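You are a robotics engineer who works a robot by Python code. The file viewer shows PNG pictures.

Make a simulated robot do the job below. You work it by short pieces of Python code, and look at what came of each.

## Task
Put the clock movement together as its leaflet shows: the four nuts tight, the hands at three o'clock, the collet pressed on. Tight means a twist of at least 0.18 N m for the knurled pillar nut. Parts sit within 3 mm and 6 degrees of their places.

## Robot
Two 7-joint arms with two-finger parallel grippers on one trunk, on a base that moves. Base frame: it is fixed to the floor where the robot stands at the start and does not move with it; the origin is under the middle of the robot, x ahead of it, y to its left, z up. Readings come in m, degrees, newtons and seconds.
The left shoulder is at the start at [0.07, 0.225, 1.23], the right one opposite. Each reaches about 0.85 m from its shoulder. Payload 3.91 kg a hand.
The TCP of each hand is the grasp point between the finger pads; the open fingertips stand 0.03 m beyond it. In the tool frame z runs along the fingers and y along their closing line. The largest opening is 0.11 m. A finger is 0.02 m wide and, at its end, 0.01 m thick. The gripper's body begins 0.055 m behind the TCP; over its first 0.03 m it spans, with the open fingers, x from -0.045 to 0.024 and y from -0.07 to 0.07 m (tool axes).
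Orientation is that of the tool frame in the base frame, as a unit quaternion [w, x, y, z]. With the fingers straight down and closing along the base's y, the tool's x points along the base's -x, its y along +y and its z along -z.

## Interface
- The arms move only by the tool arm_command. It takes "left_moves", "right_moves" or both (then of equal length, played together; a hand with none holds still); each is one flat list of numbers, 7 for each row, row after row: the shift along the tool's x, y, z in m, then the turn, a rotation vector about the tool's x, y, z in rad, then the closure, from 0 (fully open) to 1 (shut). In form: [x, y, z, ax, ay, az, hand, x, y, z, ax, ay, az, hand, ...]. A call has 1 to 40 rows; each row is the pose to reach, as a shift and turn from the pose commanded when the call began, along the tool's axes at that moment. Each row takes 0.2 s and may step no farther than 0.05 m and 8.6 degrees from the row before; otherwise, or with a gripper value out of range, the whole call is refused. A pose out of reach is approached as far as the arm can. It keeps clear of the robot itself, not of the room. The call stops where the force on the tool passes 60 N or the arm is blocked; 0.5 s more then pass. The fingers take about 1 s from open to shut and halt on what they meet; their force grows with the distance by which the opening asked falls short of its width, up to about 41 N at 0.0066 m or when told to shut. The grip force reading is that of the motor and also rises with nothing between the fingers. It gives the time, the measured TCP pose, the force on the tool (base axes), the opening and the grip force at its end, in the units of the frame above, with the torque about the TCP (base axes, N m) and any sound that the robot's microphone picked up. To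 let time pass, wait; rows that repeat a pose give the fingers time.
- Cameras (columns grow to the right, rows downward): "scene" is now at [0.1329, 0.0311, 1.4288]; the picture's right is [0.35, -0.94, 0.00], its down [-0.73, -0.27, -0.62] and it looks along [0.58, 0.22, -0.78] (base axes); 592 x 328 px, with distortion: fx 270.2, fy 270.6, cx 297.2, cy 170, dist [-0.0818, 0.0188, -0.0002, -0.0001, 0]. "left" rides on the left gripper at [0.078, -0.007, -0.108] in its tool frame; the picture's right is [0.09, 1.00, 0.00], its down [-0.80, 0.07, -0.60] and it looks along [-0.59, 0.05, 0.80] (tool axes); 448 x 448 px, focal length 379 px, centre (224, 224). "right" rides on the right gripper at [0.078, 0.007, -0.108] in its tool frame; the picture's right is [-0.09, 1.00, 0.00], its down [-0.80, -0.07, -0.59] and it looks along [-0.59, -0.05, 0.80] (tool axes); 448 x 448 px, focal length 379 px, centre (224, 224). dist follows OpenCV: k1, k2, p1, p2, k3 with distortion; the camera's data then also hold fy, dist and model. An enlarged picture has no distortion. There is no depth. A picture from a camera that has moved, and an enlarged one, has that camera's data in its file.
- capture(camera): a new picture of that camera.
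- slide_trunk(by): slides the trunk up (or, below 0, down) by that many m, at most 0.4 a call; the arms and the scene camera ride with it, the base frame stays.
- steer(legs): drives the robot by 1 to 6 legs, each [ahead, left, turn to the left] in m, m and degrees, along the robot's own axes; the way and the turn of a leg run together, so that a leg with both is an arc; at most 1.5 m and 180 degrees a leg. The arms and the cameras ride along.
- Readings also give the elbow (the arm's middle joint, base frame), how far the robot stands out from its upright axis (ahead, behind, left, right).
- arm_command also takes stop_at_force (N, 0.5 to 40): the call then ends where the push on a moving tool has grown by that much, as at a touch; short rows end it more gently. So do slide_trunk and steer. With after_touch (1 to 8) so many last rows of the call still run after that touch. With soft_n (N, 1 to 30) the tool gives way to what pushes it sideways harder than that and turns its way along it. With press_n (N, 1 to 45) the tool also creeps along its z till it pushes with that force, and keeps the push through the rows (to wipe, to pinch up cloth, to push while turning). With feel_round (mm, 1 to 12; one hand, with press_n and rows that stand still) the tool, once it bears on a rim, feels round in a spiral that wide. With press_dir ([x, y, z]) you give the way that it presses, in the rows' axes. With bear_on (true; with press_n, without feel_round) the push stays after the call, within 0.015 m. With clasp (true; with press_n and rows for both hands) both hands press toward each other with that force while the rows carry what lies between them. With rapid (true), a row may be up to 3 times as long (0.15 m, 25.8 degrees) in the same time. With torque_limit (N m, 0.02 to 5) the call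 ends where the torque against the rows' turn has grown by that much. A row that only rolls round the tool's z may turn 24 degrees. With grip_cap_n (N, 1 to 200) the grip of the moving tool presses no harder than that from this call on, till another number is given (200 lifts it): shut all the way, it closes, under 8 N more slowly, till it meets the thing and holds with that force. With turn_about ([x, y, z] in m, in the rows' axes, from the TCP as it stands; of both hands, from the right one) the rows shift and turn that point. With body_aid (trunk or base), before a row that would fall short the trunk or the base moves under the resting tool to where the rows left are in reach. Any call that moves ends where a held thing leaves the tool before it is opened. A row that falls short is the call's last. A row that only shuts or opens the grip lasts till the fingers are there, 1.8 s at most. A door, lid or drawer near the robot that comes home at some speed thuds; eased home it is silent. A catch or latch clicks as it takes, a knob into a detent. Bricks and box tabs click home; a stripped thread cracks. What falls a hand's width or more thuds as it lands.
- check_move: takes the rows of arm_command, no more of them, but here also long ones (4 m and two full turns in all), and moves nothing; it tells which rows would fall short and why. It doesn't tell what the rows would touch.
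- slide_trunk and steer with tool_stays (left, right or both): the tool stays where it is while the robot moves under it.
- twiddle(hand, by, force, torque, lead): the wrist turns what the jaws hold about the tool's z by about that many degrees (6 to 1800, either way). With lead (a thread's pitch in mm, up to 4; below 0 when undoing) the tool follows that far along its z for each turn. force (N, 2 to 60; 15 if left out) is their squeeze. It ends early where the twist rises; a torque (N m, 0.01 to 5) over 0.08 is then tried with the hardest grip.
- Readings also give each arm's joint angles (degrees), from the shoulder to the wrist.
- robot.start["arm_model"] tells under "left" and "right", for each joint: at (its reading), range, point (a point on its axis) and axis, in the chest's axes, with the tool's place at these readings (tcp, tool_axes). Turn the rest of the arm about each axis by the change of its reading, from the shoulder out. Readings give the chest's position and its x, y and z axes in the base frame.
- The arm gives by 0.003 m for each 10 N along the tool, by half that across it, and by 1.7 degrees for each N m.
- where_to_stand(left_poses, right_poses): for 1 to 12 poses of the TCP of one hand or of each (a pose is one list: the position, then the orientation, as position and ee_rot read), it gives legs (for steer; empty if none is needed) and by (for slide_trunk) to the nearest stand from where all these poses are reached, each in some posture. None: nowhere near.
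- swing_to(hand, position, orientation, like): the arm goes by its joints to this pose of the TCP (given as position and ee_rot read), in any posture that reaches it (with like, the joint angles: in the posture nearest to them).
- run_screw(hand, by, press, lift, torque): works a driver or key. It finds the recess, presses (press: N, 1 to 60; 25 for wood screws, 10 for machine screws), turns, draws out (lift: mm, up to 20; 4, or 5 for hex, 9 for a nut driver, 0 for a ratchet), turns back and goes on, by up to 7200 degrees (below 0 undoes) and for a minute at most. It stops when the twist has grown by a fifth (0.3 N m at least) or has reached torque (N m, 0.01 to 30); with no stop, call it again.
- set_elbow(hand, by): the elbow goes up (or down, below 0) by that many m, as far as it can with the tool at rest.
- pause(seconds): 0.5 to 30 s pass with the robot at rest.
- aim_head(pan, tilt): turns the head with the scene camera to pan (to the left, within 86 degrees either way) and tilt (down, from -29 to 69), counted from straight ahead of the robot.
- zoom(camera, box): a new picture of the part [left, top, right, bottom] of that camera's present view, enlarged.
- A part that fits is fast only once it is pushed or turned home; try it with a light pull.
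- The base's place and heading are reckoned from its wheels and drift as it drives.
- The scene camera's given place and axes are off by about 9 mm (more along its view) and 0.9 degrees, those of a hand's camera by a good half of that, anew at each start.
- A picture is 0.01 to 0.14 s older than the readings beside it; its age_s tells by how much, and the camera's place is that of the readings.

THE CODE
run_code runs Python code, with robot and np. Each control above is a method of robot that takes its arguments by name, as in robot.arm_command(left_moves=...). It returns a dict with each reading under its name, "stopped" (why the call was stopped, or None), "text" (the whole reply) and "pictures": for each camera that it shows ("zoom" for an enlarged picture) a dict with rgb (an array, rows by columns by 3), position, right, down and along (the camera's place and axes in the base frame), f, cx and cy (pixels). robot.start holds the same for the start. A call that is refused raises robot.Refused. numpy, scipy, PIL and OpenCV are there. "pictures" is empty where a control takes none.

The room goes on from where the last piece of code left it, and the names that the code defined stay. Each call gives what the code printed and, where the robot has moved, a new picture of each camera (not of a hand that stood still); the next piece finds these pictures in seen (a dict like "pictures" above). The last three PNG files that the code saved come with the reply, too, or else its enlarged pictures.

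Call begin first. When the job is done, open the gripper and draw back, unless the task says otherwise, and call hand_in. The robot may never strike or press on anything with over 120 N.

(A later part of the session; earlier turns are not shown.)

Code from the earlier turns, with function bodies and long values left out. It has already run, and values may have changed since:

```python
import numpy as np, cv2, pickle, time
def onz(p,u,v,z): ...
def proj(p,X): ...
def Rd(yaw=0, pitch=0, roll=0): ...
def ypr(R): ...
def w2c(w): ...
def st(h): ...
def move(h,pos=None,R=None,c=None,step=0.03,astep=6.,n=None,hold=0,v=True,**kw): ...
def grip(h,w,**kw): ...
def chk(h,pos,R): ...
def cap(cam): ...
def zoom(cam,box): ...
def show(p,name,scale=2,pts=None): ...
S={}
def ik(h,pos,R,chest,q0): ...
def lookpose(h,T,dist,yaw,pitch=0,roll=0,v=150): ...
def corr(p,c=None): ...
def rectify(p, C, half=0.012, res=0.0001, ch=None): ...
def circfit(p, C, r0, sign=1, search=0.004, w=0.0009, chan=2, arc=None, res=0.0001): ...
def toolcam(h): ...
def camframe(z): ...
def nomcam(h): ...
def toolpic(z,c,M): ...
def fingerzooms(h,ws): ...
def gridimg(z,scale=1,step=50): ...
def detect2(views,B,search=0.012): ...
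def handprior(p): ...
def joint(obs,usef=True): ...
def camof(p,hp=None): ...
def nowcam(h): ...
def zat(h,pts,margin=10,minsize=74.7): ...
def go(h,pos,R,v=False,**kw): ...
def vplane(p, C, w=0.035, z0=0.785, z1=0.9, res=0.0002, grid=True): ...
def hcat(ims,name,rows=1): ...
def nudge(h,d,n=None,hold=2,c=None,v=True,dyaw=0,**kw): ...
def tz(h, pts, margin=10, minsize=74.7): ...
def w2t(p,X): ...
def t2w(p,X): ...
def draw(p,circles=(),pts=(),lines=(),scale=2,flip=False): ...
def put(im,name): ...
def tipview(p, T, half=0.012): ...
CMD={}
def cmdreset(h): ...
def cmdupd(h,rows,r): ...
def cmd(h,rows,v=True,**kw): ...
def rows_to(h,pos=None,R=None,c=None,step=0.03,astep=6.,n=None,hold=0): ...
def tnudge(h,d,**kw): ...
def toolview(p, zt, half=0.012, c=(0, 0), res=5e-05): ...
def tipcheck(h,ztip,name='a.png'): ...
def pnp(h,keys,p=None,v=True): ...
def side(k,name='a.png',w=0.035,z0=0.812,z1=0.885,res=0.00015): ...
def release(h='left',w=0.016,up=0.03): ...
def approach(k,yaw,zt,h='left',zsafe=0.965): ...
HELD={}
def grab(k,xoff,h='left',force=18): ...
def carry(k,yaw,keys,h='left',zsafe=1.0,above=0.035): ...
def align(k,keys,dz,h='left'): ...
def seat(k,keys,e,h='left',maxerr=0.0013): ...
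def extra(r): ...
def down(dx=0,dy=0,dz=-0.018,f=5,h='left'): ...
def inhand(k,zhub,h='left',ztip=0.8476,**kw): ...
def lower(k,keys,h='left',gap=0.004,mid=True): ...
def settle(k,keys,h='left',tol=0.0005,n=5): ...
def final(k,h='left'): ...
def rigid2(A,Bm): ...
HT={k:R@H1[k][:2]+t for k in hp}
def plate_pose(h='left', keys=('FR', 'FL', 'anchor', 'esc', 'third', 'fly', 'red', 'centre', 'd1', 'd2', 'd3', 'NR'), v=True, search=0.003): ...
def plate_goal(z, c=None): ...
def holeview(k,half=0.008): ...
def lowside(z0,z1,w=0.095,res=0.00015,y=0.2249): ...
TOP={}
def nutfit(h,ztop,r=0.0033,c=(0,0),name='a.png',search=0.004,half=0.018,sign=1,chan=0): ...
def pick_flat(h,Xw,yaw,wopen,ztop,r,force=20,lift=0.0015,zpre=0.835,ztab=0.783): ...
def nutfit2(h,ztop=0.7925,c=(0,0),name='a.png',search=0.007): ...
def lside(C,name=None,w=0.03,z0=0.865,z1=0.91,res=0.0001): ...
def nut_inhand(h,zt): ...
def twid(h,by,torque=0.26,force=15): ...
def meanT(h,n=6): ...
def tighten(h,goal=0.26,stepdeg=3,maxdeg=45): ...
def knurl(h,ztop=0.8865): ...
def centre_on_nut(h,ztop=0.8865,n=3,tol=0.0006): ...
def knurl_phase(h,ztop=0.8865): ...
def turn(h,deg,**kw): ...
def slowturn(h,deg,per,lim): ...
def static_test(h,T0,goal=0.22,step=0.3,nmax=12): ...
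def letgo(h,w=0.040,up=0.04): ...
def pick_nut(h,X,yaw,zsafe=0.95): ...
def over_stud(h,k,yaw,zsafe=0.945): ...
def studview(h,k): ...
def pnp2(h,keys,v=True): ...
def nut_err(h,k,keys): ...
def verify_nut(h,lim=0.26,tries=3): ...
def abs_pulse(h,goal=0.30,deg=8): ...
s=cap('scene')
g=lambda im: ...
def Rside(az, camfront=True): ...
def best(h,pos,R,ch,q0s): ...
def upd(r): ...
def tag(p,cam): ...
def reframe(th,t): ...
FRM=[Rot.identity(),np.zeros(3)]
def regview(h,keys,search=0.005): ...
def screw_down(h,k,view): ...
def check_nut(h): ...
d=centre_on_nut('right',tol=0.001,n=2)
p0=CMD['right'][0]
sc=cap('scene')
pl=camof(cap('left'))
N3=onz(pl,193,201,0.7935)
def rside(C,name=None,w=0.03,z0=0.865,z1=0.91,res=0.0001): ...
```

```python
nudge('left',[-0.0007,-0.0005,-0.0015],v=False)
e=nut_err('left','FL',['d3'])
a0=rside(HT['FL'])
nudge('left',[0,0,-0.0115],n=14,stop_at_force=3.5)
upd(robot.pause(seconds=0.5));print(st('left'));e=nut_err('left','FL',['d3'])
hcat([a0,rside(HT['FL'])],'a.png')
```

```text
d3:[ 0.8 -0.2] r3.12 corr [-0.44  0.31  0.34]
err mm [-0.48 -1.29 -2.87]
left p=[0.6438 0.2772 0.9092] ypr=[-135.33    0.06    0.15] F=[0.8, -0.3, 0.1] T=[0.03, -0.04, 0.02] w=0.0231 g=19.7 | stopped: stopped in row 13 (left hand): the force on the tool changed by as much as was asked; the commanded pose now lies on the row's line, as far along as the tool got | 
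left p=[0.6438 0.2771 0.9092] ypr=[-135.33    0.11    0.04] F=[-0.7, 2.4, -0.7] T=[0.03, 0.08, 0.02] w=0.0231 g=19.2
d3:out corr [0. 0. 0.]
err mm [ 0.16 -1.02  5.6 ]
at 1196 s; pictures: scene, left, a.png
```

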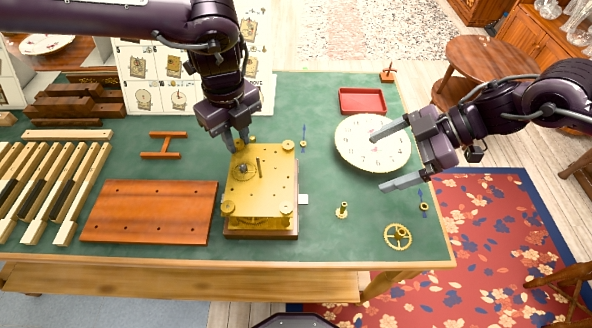

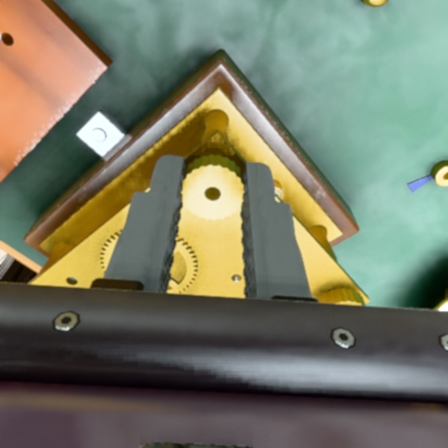

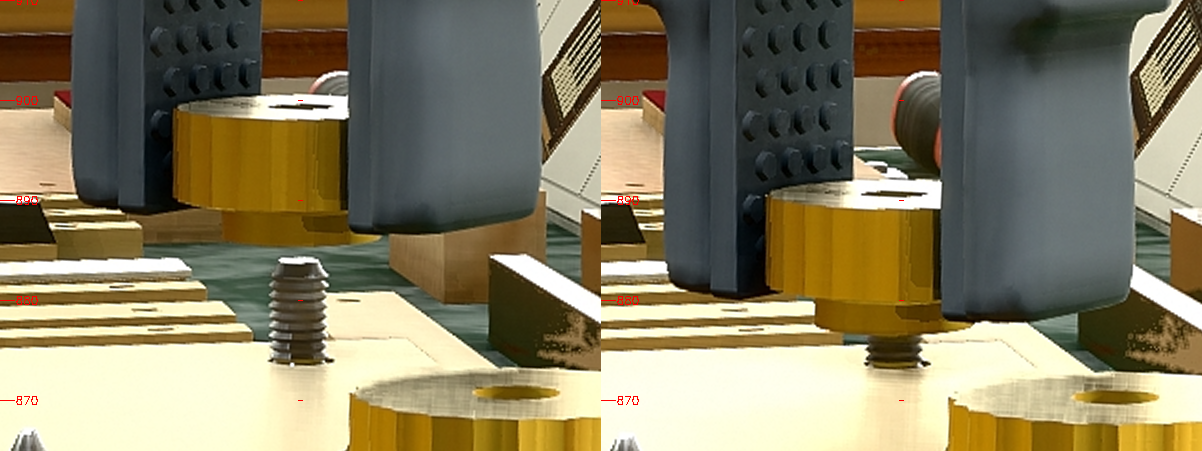

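```python
r=screw_down('left','FL',rside)
a0=rside(HT['FL'])
if r['stopped']: check_nut('left')
hcat([a0,rside(HT['FL'])],'a.png')
```

```text
left p=[0.644  0.2781 0.9078] ypr=[44.16  0.38 -0.34] F=[-0.4, 0.1, 0.6] T=[0.0, -0.01, -0.01] w=0.0374 g=0.0
fingers rolled: 1080.0 | strokes: 7 None
left p=[0.6439 0.2783 0.909 ] ypr=[-146.17   -0.05    0.58] F=[-0.4, 0.1, -0.5] T=[0.0, 0.0, 0.0] w=0.0361 g=0.1
fingers rolled: 392.0 | strokes: 5 | stopped: the twist at the wrist rose to the torque asked for the twist at the wrist rose to the torque asked for
nut [0.6437 0.2775 0.8865] [ 1.18  0.92 22.04] 3.3 0.03
nut [0.6435 0.2772 0.8865] [-0.81  0.61 22.63] 3.31 0.04
nut [0.6443 0.2779 0.8865] [ 0.28  0.05 22.44] 3.31 0.04
left p=[0.6455 0.2775 0.9097] ypr=[-146.28   -0.07    0.22] F=[0.8, -0.6, 0.7] T=[0.03, 0.0, 0.0] w=0.023 g=40.8 | stopped: None | 
rest -0.012
lim 0.333 hand 6.2 nut(mod15) 4.8 Tend 0.23 F [-2.5, -0.7, 2.3] w 0.0231 (6.3, 20.2, array([ 0.2, -0.1])) None []
at 1309 s; pictures: scene, left, a.png
```

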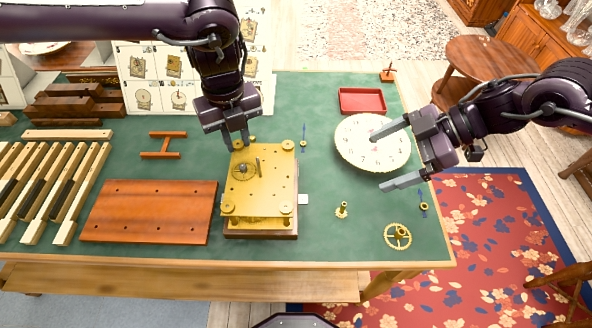

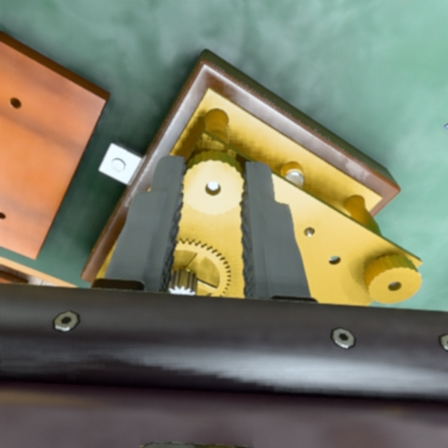

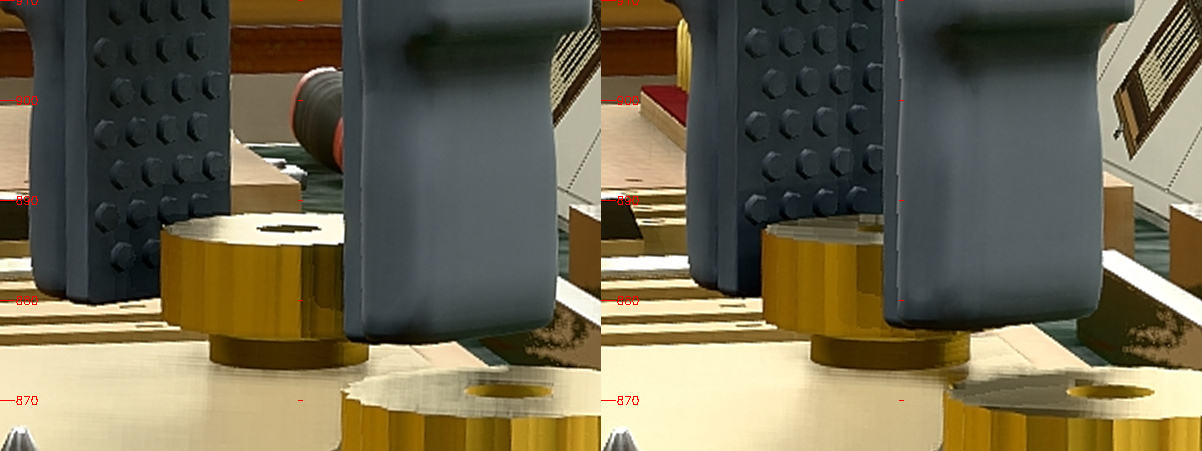

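```python
for i in range(2):
    r,dy,nut=abs_pulse('left',0.32,6)
    if r['stopped']: break
letgo('left')
p0=CMD['left'][0];go('left',[p0[0],p0[1],0.98],None)
put(lowside(0.855,0.90,w=0.11,res=0.00012),'a.png')
```

```text
rest 0.108
lim 0.213 hand 1.6 nut(mod15) 1.8 Tend -0.13 F [0.2, 0.4, 2.5] w 0.0231 (6.6, 19.2, array([ 0.2, -0. ])) stopped in row 3 (left hand): the torque grew by the amount asked; the commanded pose is now the measured one []
at 1317 s; pictures: scene, left, a.png
```

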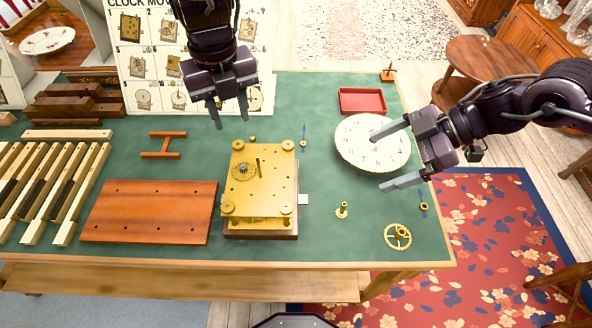

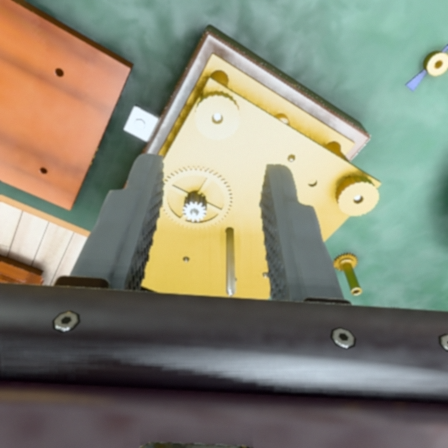

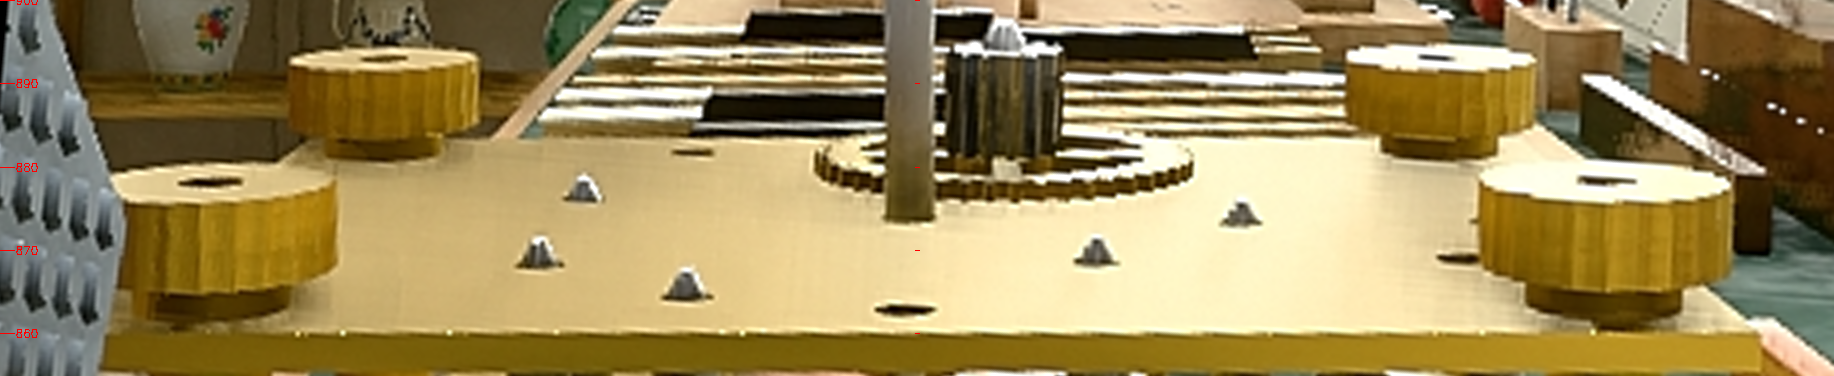

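```python
go('left',[0.575,0.45,1.0],Rd(-90,-47),c=0)
go('left',[0.575,0.45,0.94],Rd(-90,-47),v=True,step=0.01)
go('right',[0.59,-0.02,0.99],Rd(90,-48))
CN=TOP['cannon'].copy();CN[2]=0.826
go('right',[*CN[:2],0.97],Rd(90),c=w2c(0.03))
go('right',[*CN[:2],0.875],Rd(90),step=0.015,v=True)
d,Xh,im=nutfit('right',0.826,0.0051,search=0.005,half=0.012,sign=0)
```

```text
left p=[0.5756 0.4506 0.9415] ypr=[-90.13 -46.9    0.17] F=[0.3, -0.1, -0.2] T=[-0.04, 0.02, 0.0] w=0.1101 g=0.0 | stopped: None | 
right p=[0.5389 0.0551 0.874 ] ypr=[89.99 -0.24  0.08] F=[0.5, 0.5, -0.6] T=[-0.02, -0.02, 0.02] w=0.0302 g=0.0 | stopped: None | 
hand [0.5389 0.0551 0.8741] world [0.5401 0.0546 0.826 ] tool [ 0.57 -1.16 48.14] r 5.12 0.02
at 1330 s; pictures: scene, right, left, a.png
```

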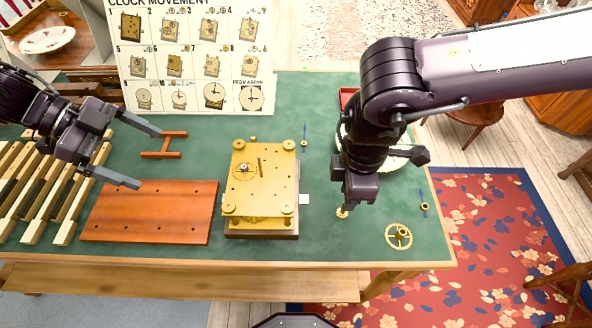

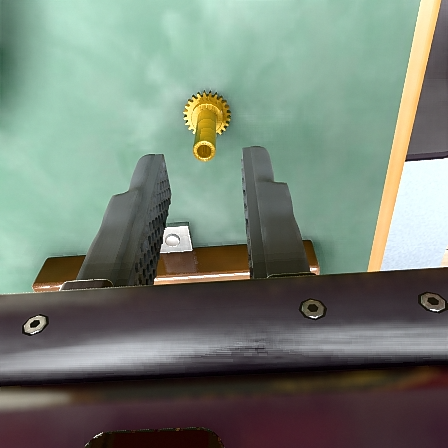

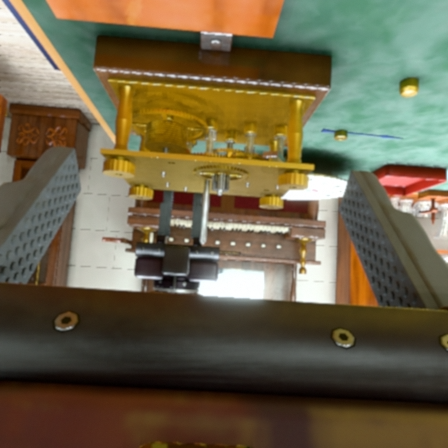

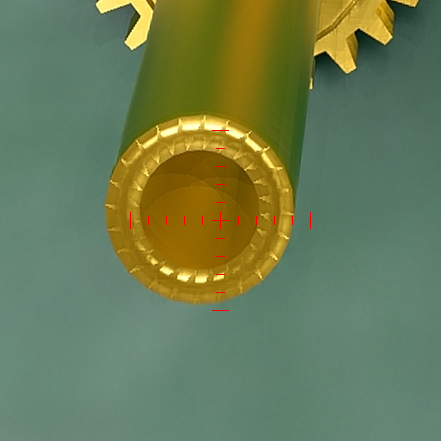

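```python
def grip_tube(h,d,ztop,r,zg,wpre,force=18):
    tnudge(h,[d[0],d[1],handprior(cap(h))[0][2]-zg],v=False,stop_at_force=4,n=8)
    d,Xh,im=nutfit(h,ztop,r,search=0.003,half=r+0.006,sign=0,name=None)
    if np.hypot(*d[:2])>0.0007:
        tnudge(h,[d[0]*.8,d[1]*.8,0],v=False); d,Xh,im=nutfit(h,ztop,r,search=0.003,half=r+0.006,sign=0,name=None)
    if np.hypot(*d[:2])>0.002: print('not centred');return
    grip(h,wpre,v=False)
    cmd(h,[0,0,0,0,0,0,1.0],grip_cap_n=force); upd(robot.pause(seconds=0.6))
    HELD['zg']=handprior(cap(h))[0][2]
    nudge(h,[0,0,0.02],n=4,stop_at_force=8,v=False)
    return True
def ring_inhand(h,ztop0,r,arc=None):
    zt=HELD['zg']-ztop0
    p=tz(h,[[0,0,zt]],margin=30);C=t2w(p,[0,0,zt])
    Xh,rr,e_=circfit(p,C,r,search=0.0025,chan=0,w=0.0005,sign=0);d=w2t(p,Xh);print('in hand',(d*1000).round(2),round(rr*1000,2),round(e_*1000,2))
    HELD['top']=d;HELD['bot']=np.array([d[0],d[1],HELD['zg']-0.780]);return toolview(p,zt,half=0.012)
AX=np.array([0.5727,0.2249,0.936])
def over_axis(h,yaw,zbot,zsafe=1.01):
    p0=CMD[h][0];go(h,[p0[0],p0[1],zsafe],None,step=0.02)
    R=Rd(yaw);T=np.r_[AX[:2],zbot]-R.apply(HELD['bot'])
    if go(h,[*T[:2],zsafe],R) is None: return
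    go(h,T,R,step=0.008,v=True)
def axis_err(h,keys):
    q=pnp2(h,keys);b=t2w(q,HELD['bot']);e=AX-b;print('bottom',b,'err mm',(e*1000).round(2));return e
def axview(h,z0=0.92,z1=0.965,ztip=0.936):
    p=tz(h,[[0,0,0.04],[0,0,0.15]],margin=25)
    o=(lside if h=='right' else rside)(AX,None,w=0.022,z0=z0,z1=z1,res=0.0001)
    return [o,np.asarray(p['rgb'])]
if grip_tube('right',d,0.826,0.0051,0.840,0.016):
    im=ring_inhand('right',0.826,0.0051)
    over_axis('right',35,0.940)
    e=axis_err('right',['d1','d2','d3','NRn'])
    hcat(axview('right')+[im],'a.png')
```

```text
hand [0.5395 0.0551 0.8414] world [0.5392 0.0551 0.826 ] tool [ 0.    0.28 15.44] r 5.14 0.04
right p=[0.5393 0.055  0.8422] ypr=[89.82 -0.08 -0.08] F=[-0.6, 0.2, 1.7] T=[0.0, -0.01, 0.02] w=0.0091 g=22.8 | stopped: None | 
in hand [-0.19 -0.33 15.53] 5.05 0.12
right p=[0.5736 0.2249 1.0004] ypr=[35.13  0.08  0.14] F=[-0.4, 0.0, -0.8] T=[0.01, 0.0, 0.0] w=0.009 g=23.6 | stopped: None | 
d1:[ 0.4 -0.3] r3.09 d2:[ 0.6 -0.2] r3.16 d3:[0.2 0. ] r3.17 NRn:out corr [-0.15  0.21 -0.66]
bottom [0.575  0.2248 0.9377] err mm [-2.28  0.11 -1.73]
at 1343 s; pictures: scene, right, a.png
```

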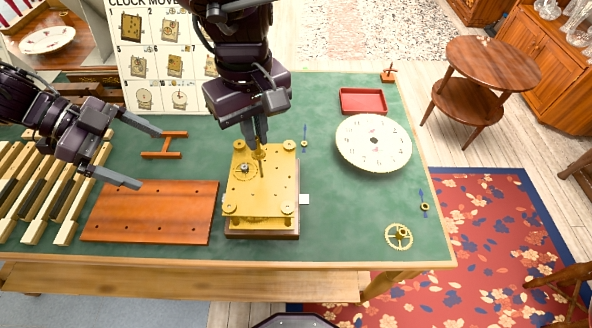

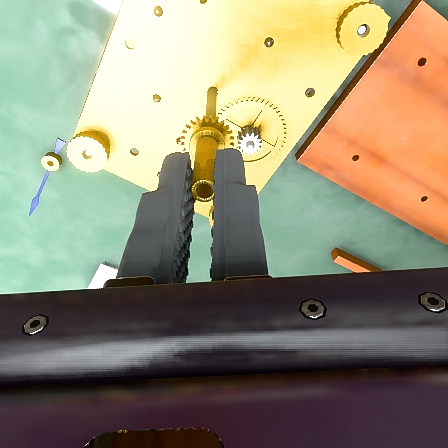

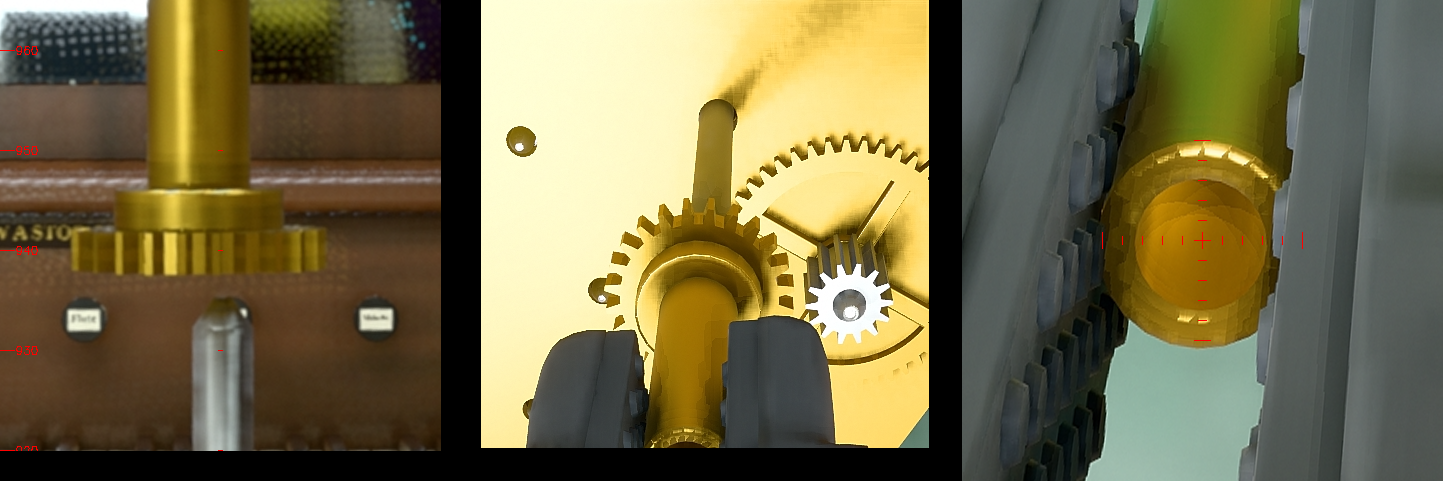

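```python
KP=['d1','d2','d3']
def settle_axis(h,keys,tol=0.00045,n=5):
    e=axis_err(h,keys)
    for i in range(n):
        if np.hypot(*e[:2])<tol: break
        nudge(h,[e[0]*0.75,e[1]*0.75,0],v=False);e=axis_err(h,keys)
    return e
e=settle_axis('right',KP)
a0=axview('right')[0]
r=nudge('right',[e[0]*.5,e[1]*.5,-0.012],n=14,stop_at_force=3.5)
if not r['stopped']:
    r=nudge('right',[0,0,-0.058],n=36,stop_at_force=4.5)
upd(robot.pause(seconds=0.5));print(st('right'));e=axis_err('right',KP)
hcat([a0,lside(AX,None,w=0.03,z0=0.868,z1=0.945,res=0.00015)],'a.png')
```

```text
d1:[ 0.3 -0.3] r3.20 d2:[ 0.6 -0.2] r3.16 d3:[0.2 0. ] r3.16 corr [-0.11  0.19 -0.62]
bottom [0.575  0.2248 0.9378] err mm [-2.32  0.13 -1.77]
d1:[0.2 0.2] r3.19 d2:[0.5 0.3] r3.16 d3:[0.1 0.5] r3.16 corr [-0.05 -0.27 -0.58]
bottom [0.5723 0.2251 0.9377] err mm [ 0.38 -0.17 -1.65]
right p=[0.5721 0.2254 0.9873] ypr=[35.13  0.08  0.14] F=[0.0, -0.2, -0.2] T=[-0.01, -0.02, -0.01] w=0.0091 g=22.8 | stopped: None | 
right p=[0.5708 0.2256 0.9356] ypr=[35.13 -0.08 -0.14] F=[1.9, 0.2, 0.3] T=[-0.06, -0.03, -0.01] w=0.0091 g=22.2 | stopped: stopped in row 35 (right hand): the force on the tool changed by as much as was asked; the commanded pose now lies on the row's line, as far along as the tool got | 
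right p=[0.5708 0.2255 0.9356] ypr=[35.13 -0.08 -0.14] F=[2.3, 0.7, 1.4] T=[-0.06, -0.04, -0.03] w=0.0091 g=22.3
d1:[0.4 0.2] r3.19 d2:[0.7 0.5] r3.18 d3:[-0.   0.9] r3.20 corr [ 0.19 -0.35 -1.08]
bottom [0.5714 0.2253 0.8731] err mm [ 1.28 -0.37 62.93]
at 1356 s; pictures: scene, right, a.png
```

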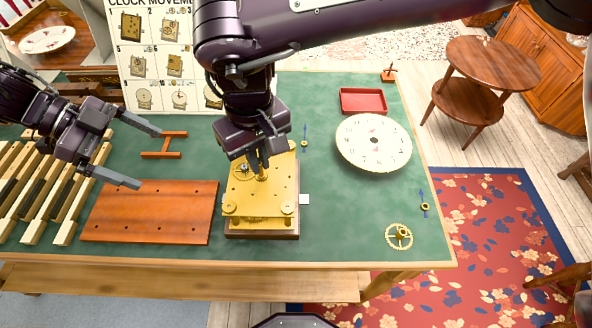

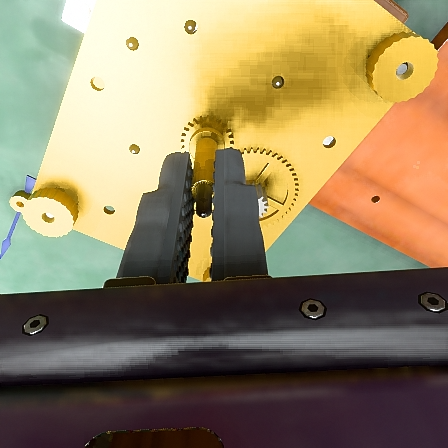

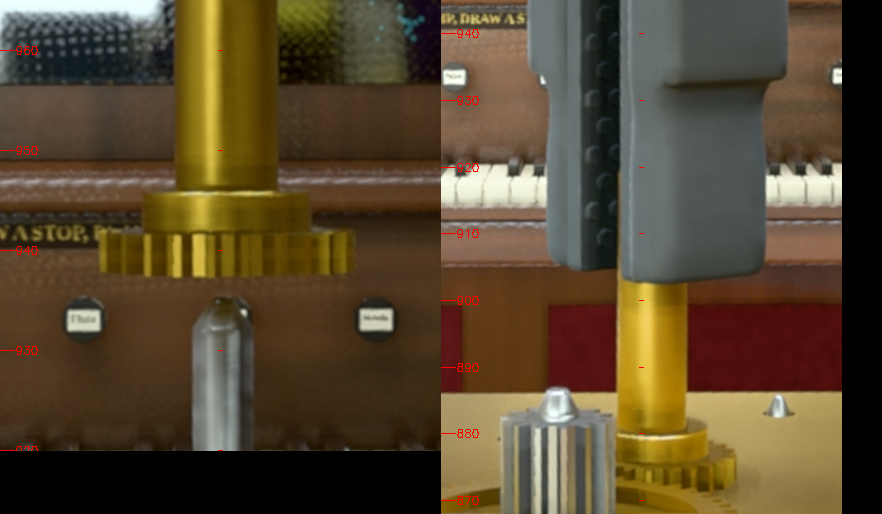

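```python
letgo('right',w=0.022,up=0.05)
a0=lside(AX,None,w=0.03,z0=0.868,z1=0.945,res=0.00015)
HW=TOP['hw'].copy();HW[2]=0.808
go('right',[0.53,0.05,0.985],Rd(90),c=w2c(0.036))
go('right',[*HW[:2],0.93],Rd(90),v=True)
go('right',[*HW[:2],0.857],Rd(90),step=0.015,v=True)
d,Xh,im=nutfit('right',0.808,0.0084,search=0.005,half=0.014,sign=0,name=None)
hcat([a0,im],'a.png')
```

```text
right p=[ 0.4877 -0.0603  0.9319] ypr=[90.07  0.16 -0.32] F=[-0.2, -0.3, -0.1] T=[-0.02, 0.01, 0.0] w=0.0357 g=0.1 | stopped: None | 
right p=[ 0.4869 -0.0593  0.8563] ypr=[89.98  0.32 -0.33] F=[-1.0, -0.2, 0.0] T=[-0.01, -0.06, 0.03] w=0.0357 g=0.0 | stopped: None | 
hand [ 0.4866 -0.0614  0.8559] world [ 0.4875 -0.061   0.808 ] tool [-0.53 -0.68 47.9 ] r 8.35 0.06
at 1368 s; pictures: scene, right, a.png
```

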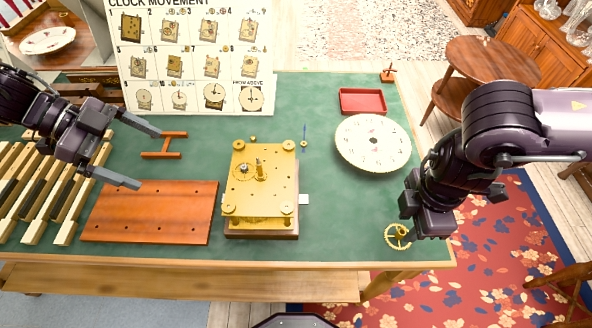

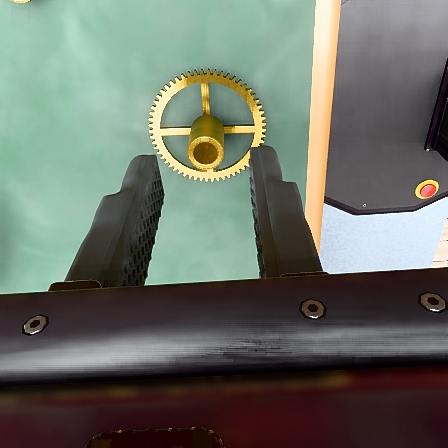

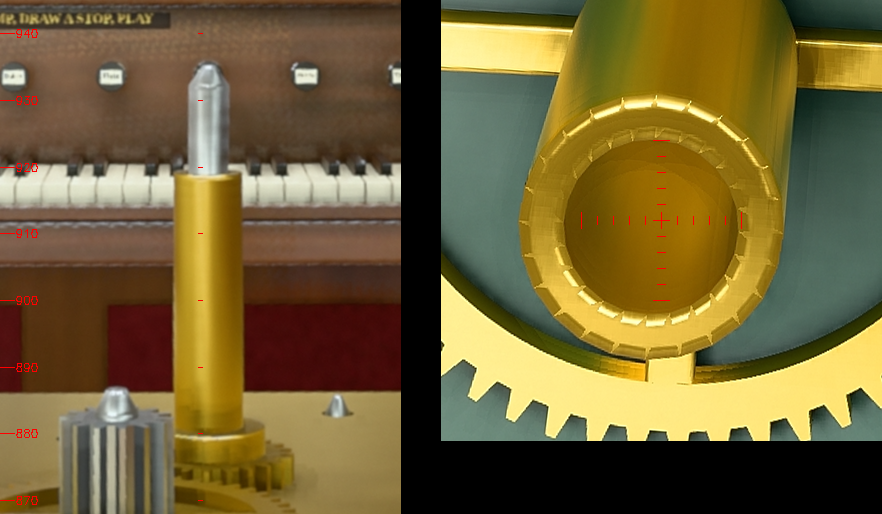

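```python
if grip_tube('right',d,0.808,0.0084,0.826,0.023):
    im=ring_inhand('right',0.808,0.0084)
    go('right',[0.50,-0.04,0.93],None)
    over_axis('right',90,0.942,zsafe=1.0)
    e=settle_axis('right',KP,tol=0.0007)
    r=nudge('right',[e[0]*.5,e[1]*.5,e[2]-0.0145],n=10,stop_at_force=3.5)
    e=settle_axis('right',KP)
    hcat(axview('right',0.905,0.95)+[im],'a.png')
```

```text
hand [ 0.4875 -0.0597  0.8255] world [ 0.4875 -0.0613  0.808 ] tool [ 1.57  0.07 17.48] r 8.33 0.07
hand [ 0.4862 -0.0612  0.8248] world [ 0.4868 -0.0614  0.808 ] tool [ 0.15 -0.52 16.75] r 8.28 0.07
right p=[ 0.4878 -0.0617  0.8264] ypr=[90.15  0.    0.  ] F=[0.2, -0.9, 0.0] T=[0.02, -0.04, 0.01] w=0.016 g=15.8 | stopped: None | 
in hand [-0.55 -0.09 18.9 ] 8.39 0.08
right p=[0.5719 0.2262 0.9906] ypr=[90.15  0.    0.  ] F=[-1.2, -0.5, -0.3] T=[-0.03, -0.03, 0.02] w=0.016 g=15.6 | stopped: None | 
d1:out d2:[-0.8 -0.1] r3.18 d3:[-2.1  1.9] r3.28! corr [ 0.64 -0.    0.21]
bottom [0.5724 0.2257 0.9438] err mm [ 0.32 -0.84 -7.76]
d1:out d2:[-0.8 -0.1] r3.18 d3:[-2.5  1.8] r2.90! corr [0.63 0.02 0.21]
bottom [0.5724 0.2257 0.9438] err mm [ 0.33 -0.81 -7.81]
d1:out d2:[-0.8 -0.1] r3.18 d3:[-2.   1.8] r3.44! corr [0.68 0.02 0.23]
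bottom [0.5724 0.2257 0.9438] err mm [ 0.34 -0.81 -7.78]
d1:out d2:[-0.4 -0.3] r3.18 d3:[-0.3  0. ] r3.35! corr [0.35 0.23 0.17]
bottom [0.5738 0.2247 0.9432] err mm [-1.07  0.21 -7.16]
d1:out d2:[0.4 0.2] r3.17 d3:[-3.  -2.9] r3.06! corr [-0.34 -0.16 -0.15]
bottom [0.5725 0.2249 0.9437] err mm [ 0.24  0.01 -7.72]
right p=[0.5728 0.2241 0.9693] ypr=[90.15  0.    0.  ] F=[0.2, 0.3, -0.5] T=[0.0, -0.01, 0.0] w=0.016 g=15.5 | stopped: None | 
d1:out d2:[ 0.2 -0.1] r3.20 d3:[-0.2  0.3] r3.19 corr [ 0.14  0.29 -0.83]
bottom [0.5728 0.2252 0.921 ] err mm [-0.05 -0.3  15.  ]
at 1391 s; pictures: scene, right, a.png
```

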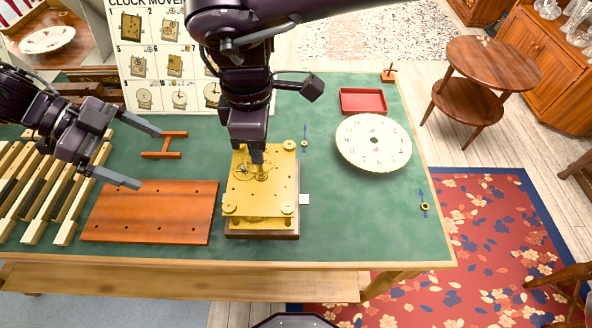

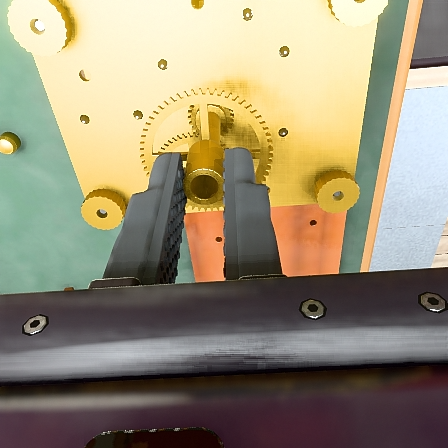

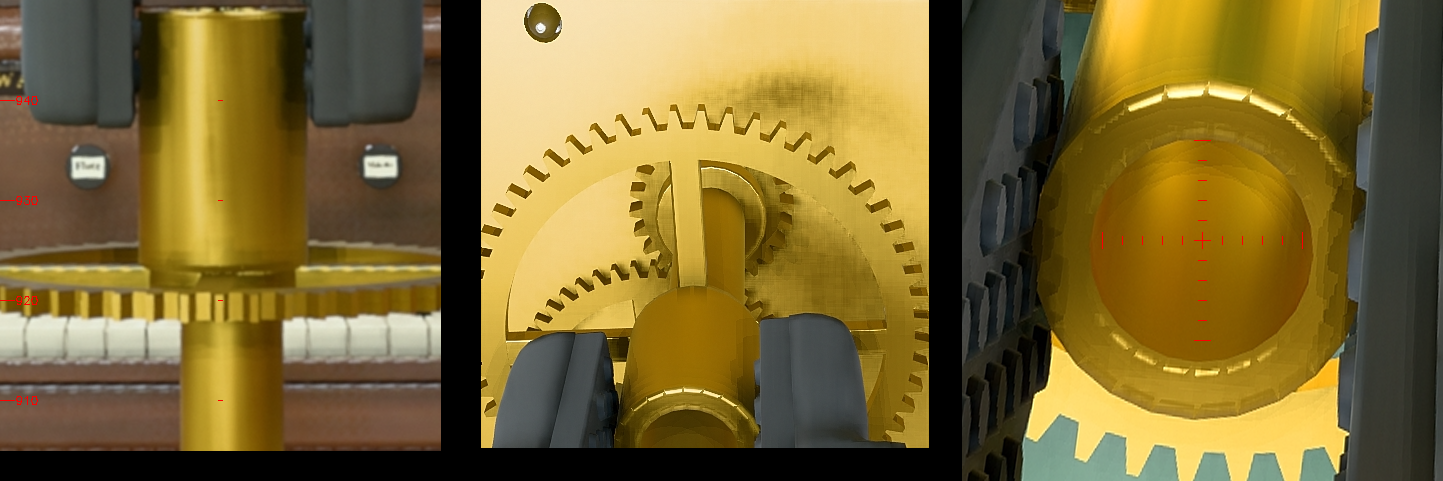

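```python
nudge('right',[-0.0008,-0.0002,0],v=False)
a0=lside(AX,None,w=0.022,z0=0.905,z1=0.95)
r=nudge('right',[0,0,-0.008],n=10,stop_at_force=3.5)
if not r['stopped']:
    r=nudge('right',[0,0,-0.036],n=30,stop_at_force=4.5)
upd(robot.pause(seconds=0.5));print(st('right'));e=axis_err('right',KP)
hcat([a0,lside(AX,None,w=0.04,z0=0.868,z1=0.945,res=0.00015)],'a.png')
```

```text
right p=[0.5711 0.2248 0.9613] ypr=[90.15  0.    0.16] F=[-0.4, 1.1, -1.0] T=[0.01, -0.03, -0.01] w=0.016 g=15.4 | stopped: None | 
right p=[0.5722 0.2249 0.9289] ypr=[90.15  0.    0.16] F=[1.1, -0.4, 0.4] T=[0.01, -0.01, 0.01] w=0.016 g=14.9 | stopped: stopped in row 29 (right hand): the force on the tool changed by as much as was asked; the commanded pose now lies on the row's line, as far along as the tool got | 
right p=[0.5716 0.2239 0.9295] ypr=[90.15  0.    0.16] F=[-0.1, -0.8, 0.9] T=[-0.03, 0.0, -0.04] w=0.016 g=15.6
d1:[-0.2 -0.4] r3.18 d2:[ 0.2 -0.1] r3.19 d3:[-0.7  0.6] r3.03! corr [ 0.23  0.47 -0.84]
bottom [0.5721 0.2249 0.8815] err mm [ 0.65 -0.03 54.52]
at 1401 s; pictures: scene, right, a.png
```

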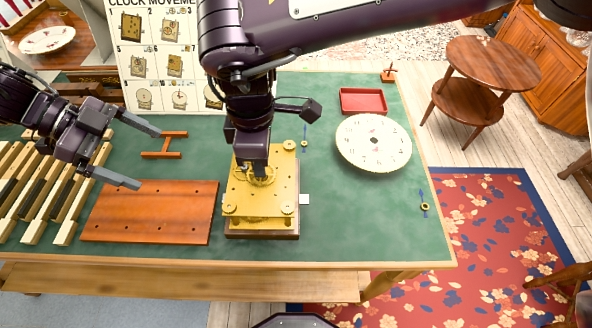

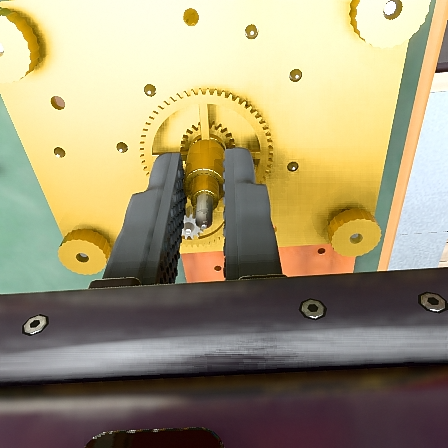

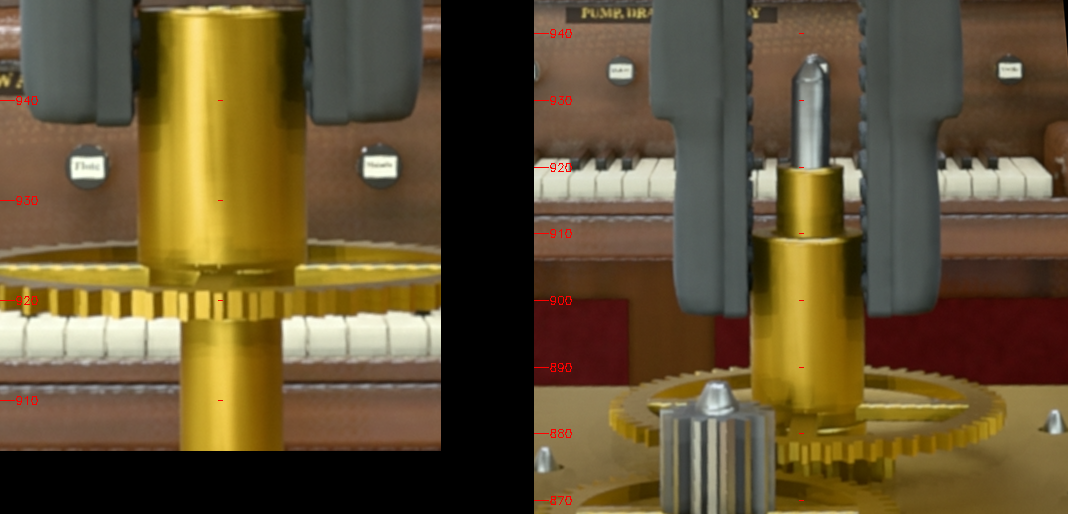

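```python
letgo('right',w=0.028,up=0.06)
a0=lside(AX,None,w=0.04,z0=0.868,z1=0.945,res=0.00015)
DG=np.array([0.708,-0.046,0.817]);DV2=[]
go('right',[0.60,0.05,1.0],Rd(90),c=0)
for yaw in (90,30):
    p_,R_=lookpose('right',DG,0.36,yaw,v=140)
    if go('right',p_,R_,v=True) is None: continue
    DV2.append((camof(cap('right')),zat('right',[DG+[a,b,0] for a in(-.095,.095) for b in(-.095,.095)],margin=2),zat('right',[DG])))
    print(circfit(DV2[-1][2],DG,0.010,search=0.007,chan=0,w=0.001))
ims=[rectify(v[1],DG,half=0.11,res=0.0003) for v in DV2]
hcat(ims,'a.png');put(rectify(DV2[0][0],[0.66,-0.06,0.780],half=0.2,res=0.0005),'b.png');put(a0,'c.png')
```

```text
right p=[ 0.7019 -0.1132  1.0404] ypr=[90.15  0.    0.16] F=[1.1, 0.6, -1.0] T=[-0.02, 0.0, 0.0] w=0.1097 g=0.1 | stopped: None | 
(array([ 0.7152, -0.0387,  0.817 ]), np.float64(0.009922583598739236), 0.0002921462435351366)
right p=[ 0.6471 -0.0747  1.0387] ypr=[29.8  0.   0. ] F=[-0.5, -0.5, 0.2] T=[0.0, -0.01, -0.03] w=0.1097 g=0.1 | stopped: None | 
(array([ 0.7154, -0.0386,  0.817 ]), np.float64(0.010244570685643082), 0.00025172944148371744)
at 1414 s; pictures: scene, right, a.png, b.png, c.png
```

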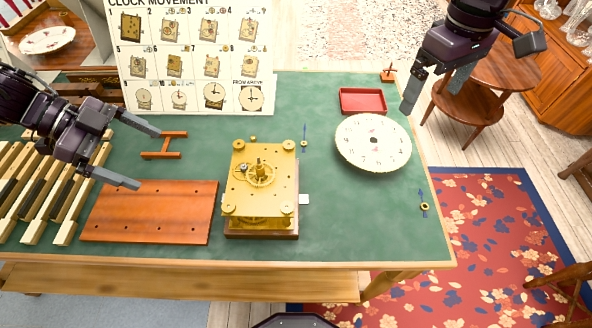

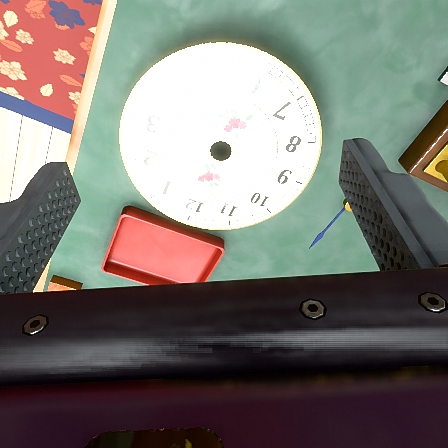

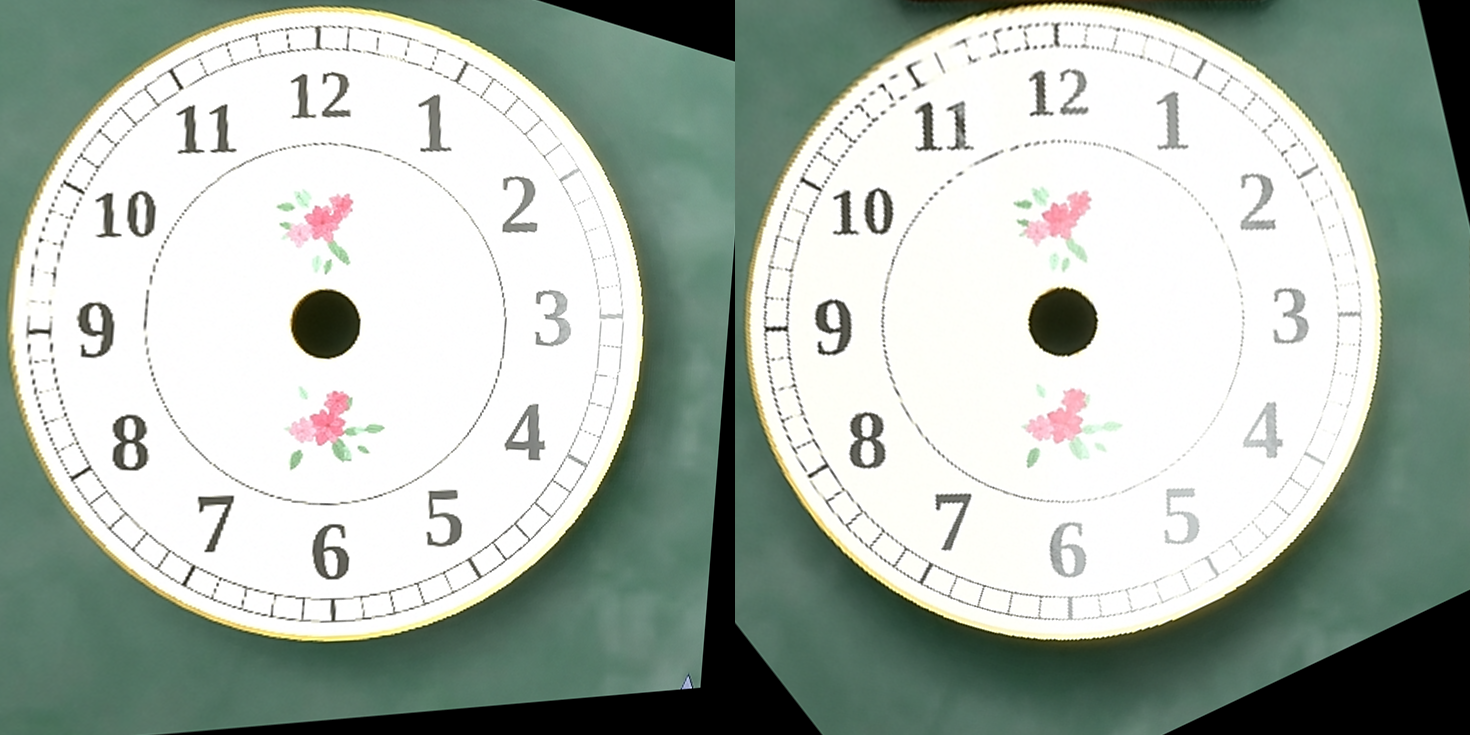

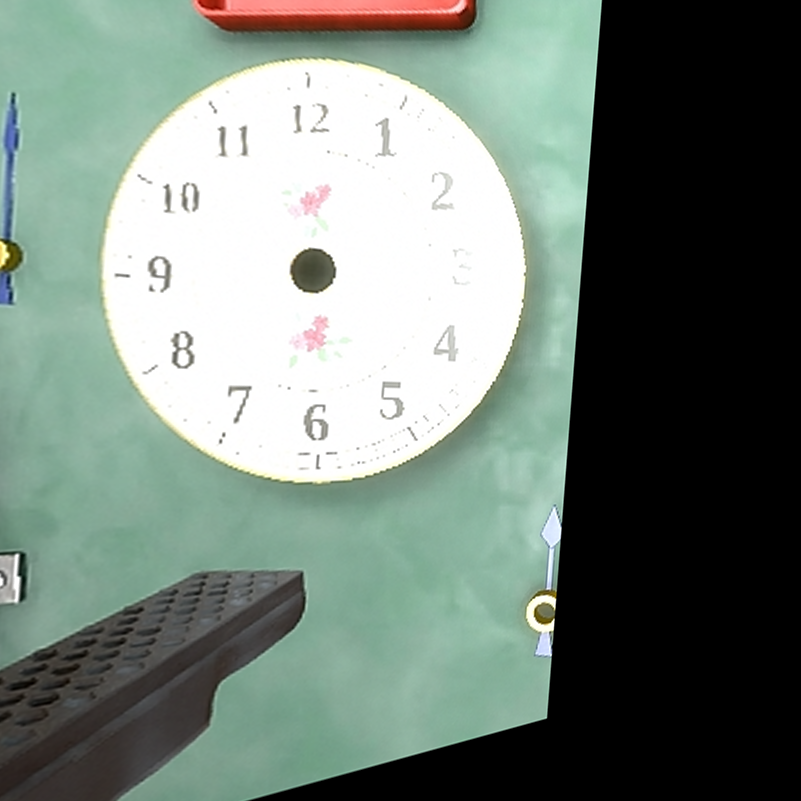

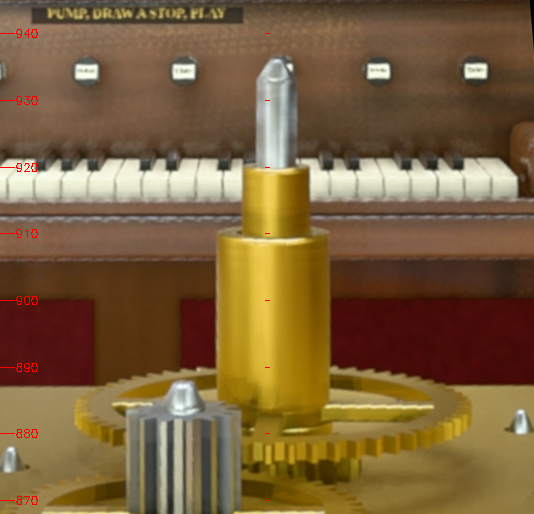

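```python
DG=np.array([0.7213,-0.0337,0.817])
c_=[circfit(v[2],DG,0.010,search=0.003,chan=0,w=0.001) for v in DV2];print(c_)
p=zat('right',[[0.70,-0.17,0.78]],minsize=110);put(rectify(p,[0.72,-0.17,0.78],half=0.03,res=0.0002),'a.png')
ch=np.array(S['chest position'])
RS=Rside(91.45)
for pos in ([0.70,-0.20,0.98],[0.7245,-0.20,0.816],[0.7237,-0.127,0.816],[0.7237,-0.127,0.99],[0.573,0.132,0.99],[0.573,0.132,0.90]):
    q,e_,m=ik('right',FRM[0].inv().apply(np.array(pos)-FRM[1]),FRM[0].inv()*RS,ch,np.array([63,47,-94,43,-29,95,121.]));print(pos,q.round(0),round(e_,1),round(m))
```

```text
[(array([ 0.7209, -0.0333,  0.817 ]), np.float64(0.010468091867849888), 2.700060665713693e-05), (array([ 0.7218, -0.0339,  0.817 ]), np.float64(0.010458606362446781), 4.105704585025904e-06)]
[0.7, -0.2, 0.98] [  85.   61. -103.   53.  -31.  101.  133.] 0.0 14
[0.7245, -0.2, 0.816] [ 59.  34. -91.   8.  -0. 115. 149.] 13.8 0
[0.7237, -0.127, 0.816] [ 63.  40. -95.  30. -18. 101. 132.] 0.0 14
[0.7237, -0.127, 0.99] [ 82.  56. -92.  56. -47.  91. 124.] 0.0 24
[0.573, 0.132, 0.99] [ 22.  43. -22. 114. -53.  31. 137.] 0.0 30
[0.573, 0.132, 0.9] [ 18.  43. -30. 105. -51.  35. 123.] 0.0 33
at 1414 s; pictures: a.png
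```

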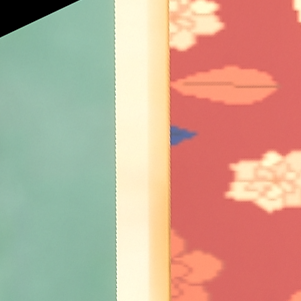

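```python
r=go('right',[0.69,-0.17,1.0],RS,c=w2c(0.018),v=True,astep=5)
print(S['right_joint angles'],S['right_elbow'])
if r is not None:
    s_=cap('scene');u,v=proj(s_,[0.69,-0.20,1.0]);z=zoom('scene',[u-80,v-45,u+80,v+45]);show(z,'a.png')
    for pos in ([0.7246,-0.167,0.90],[0.7246,-0.167,0.816]): chk('right',pos,RS)
```

```text
right p=[ 0.6863 -0.1704  1.0008] ypr=[ 1.28 -0.16 90.  ] F=[-0.2, 0.3, 0.1] T=[0.03, -0.04, -0.02] w=0.0178 g=0.0 | stopped: None | 
[87.8, 61.5, -100.5, 59.1, -55.3, 96.9, 113.1] [0.3882, -0.344, 1.1143]
every row is in reach
every row is in reach
at 1420 s; pictures: scene, right, a.png
```

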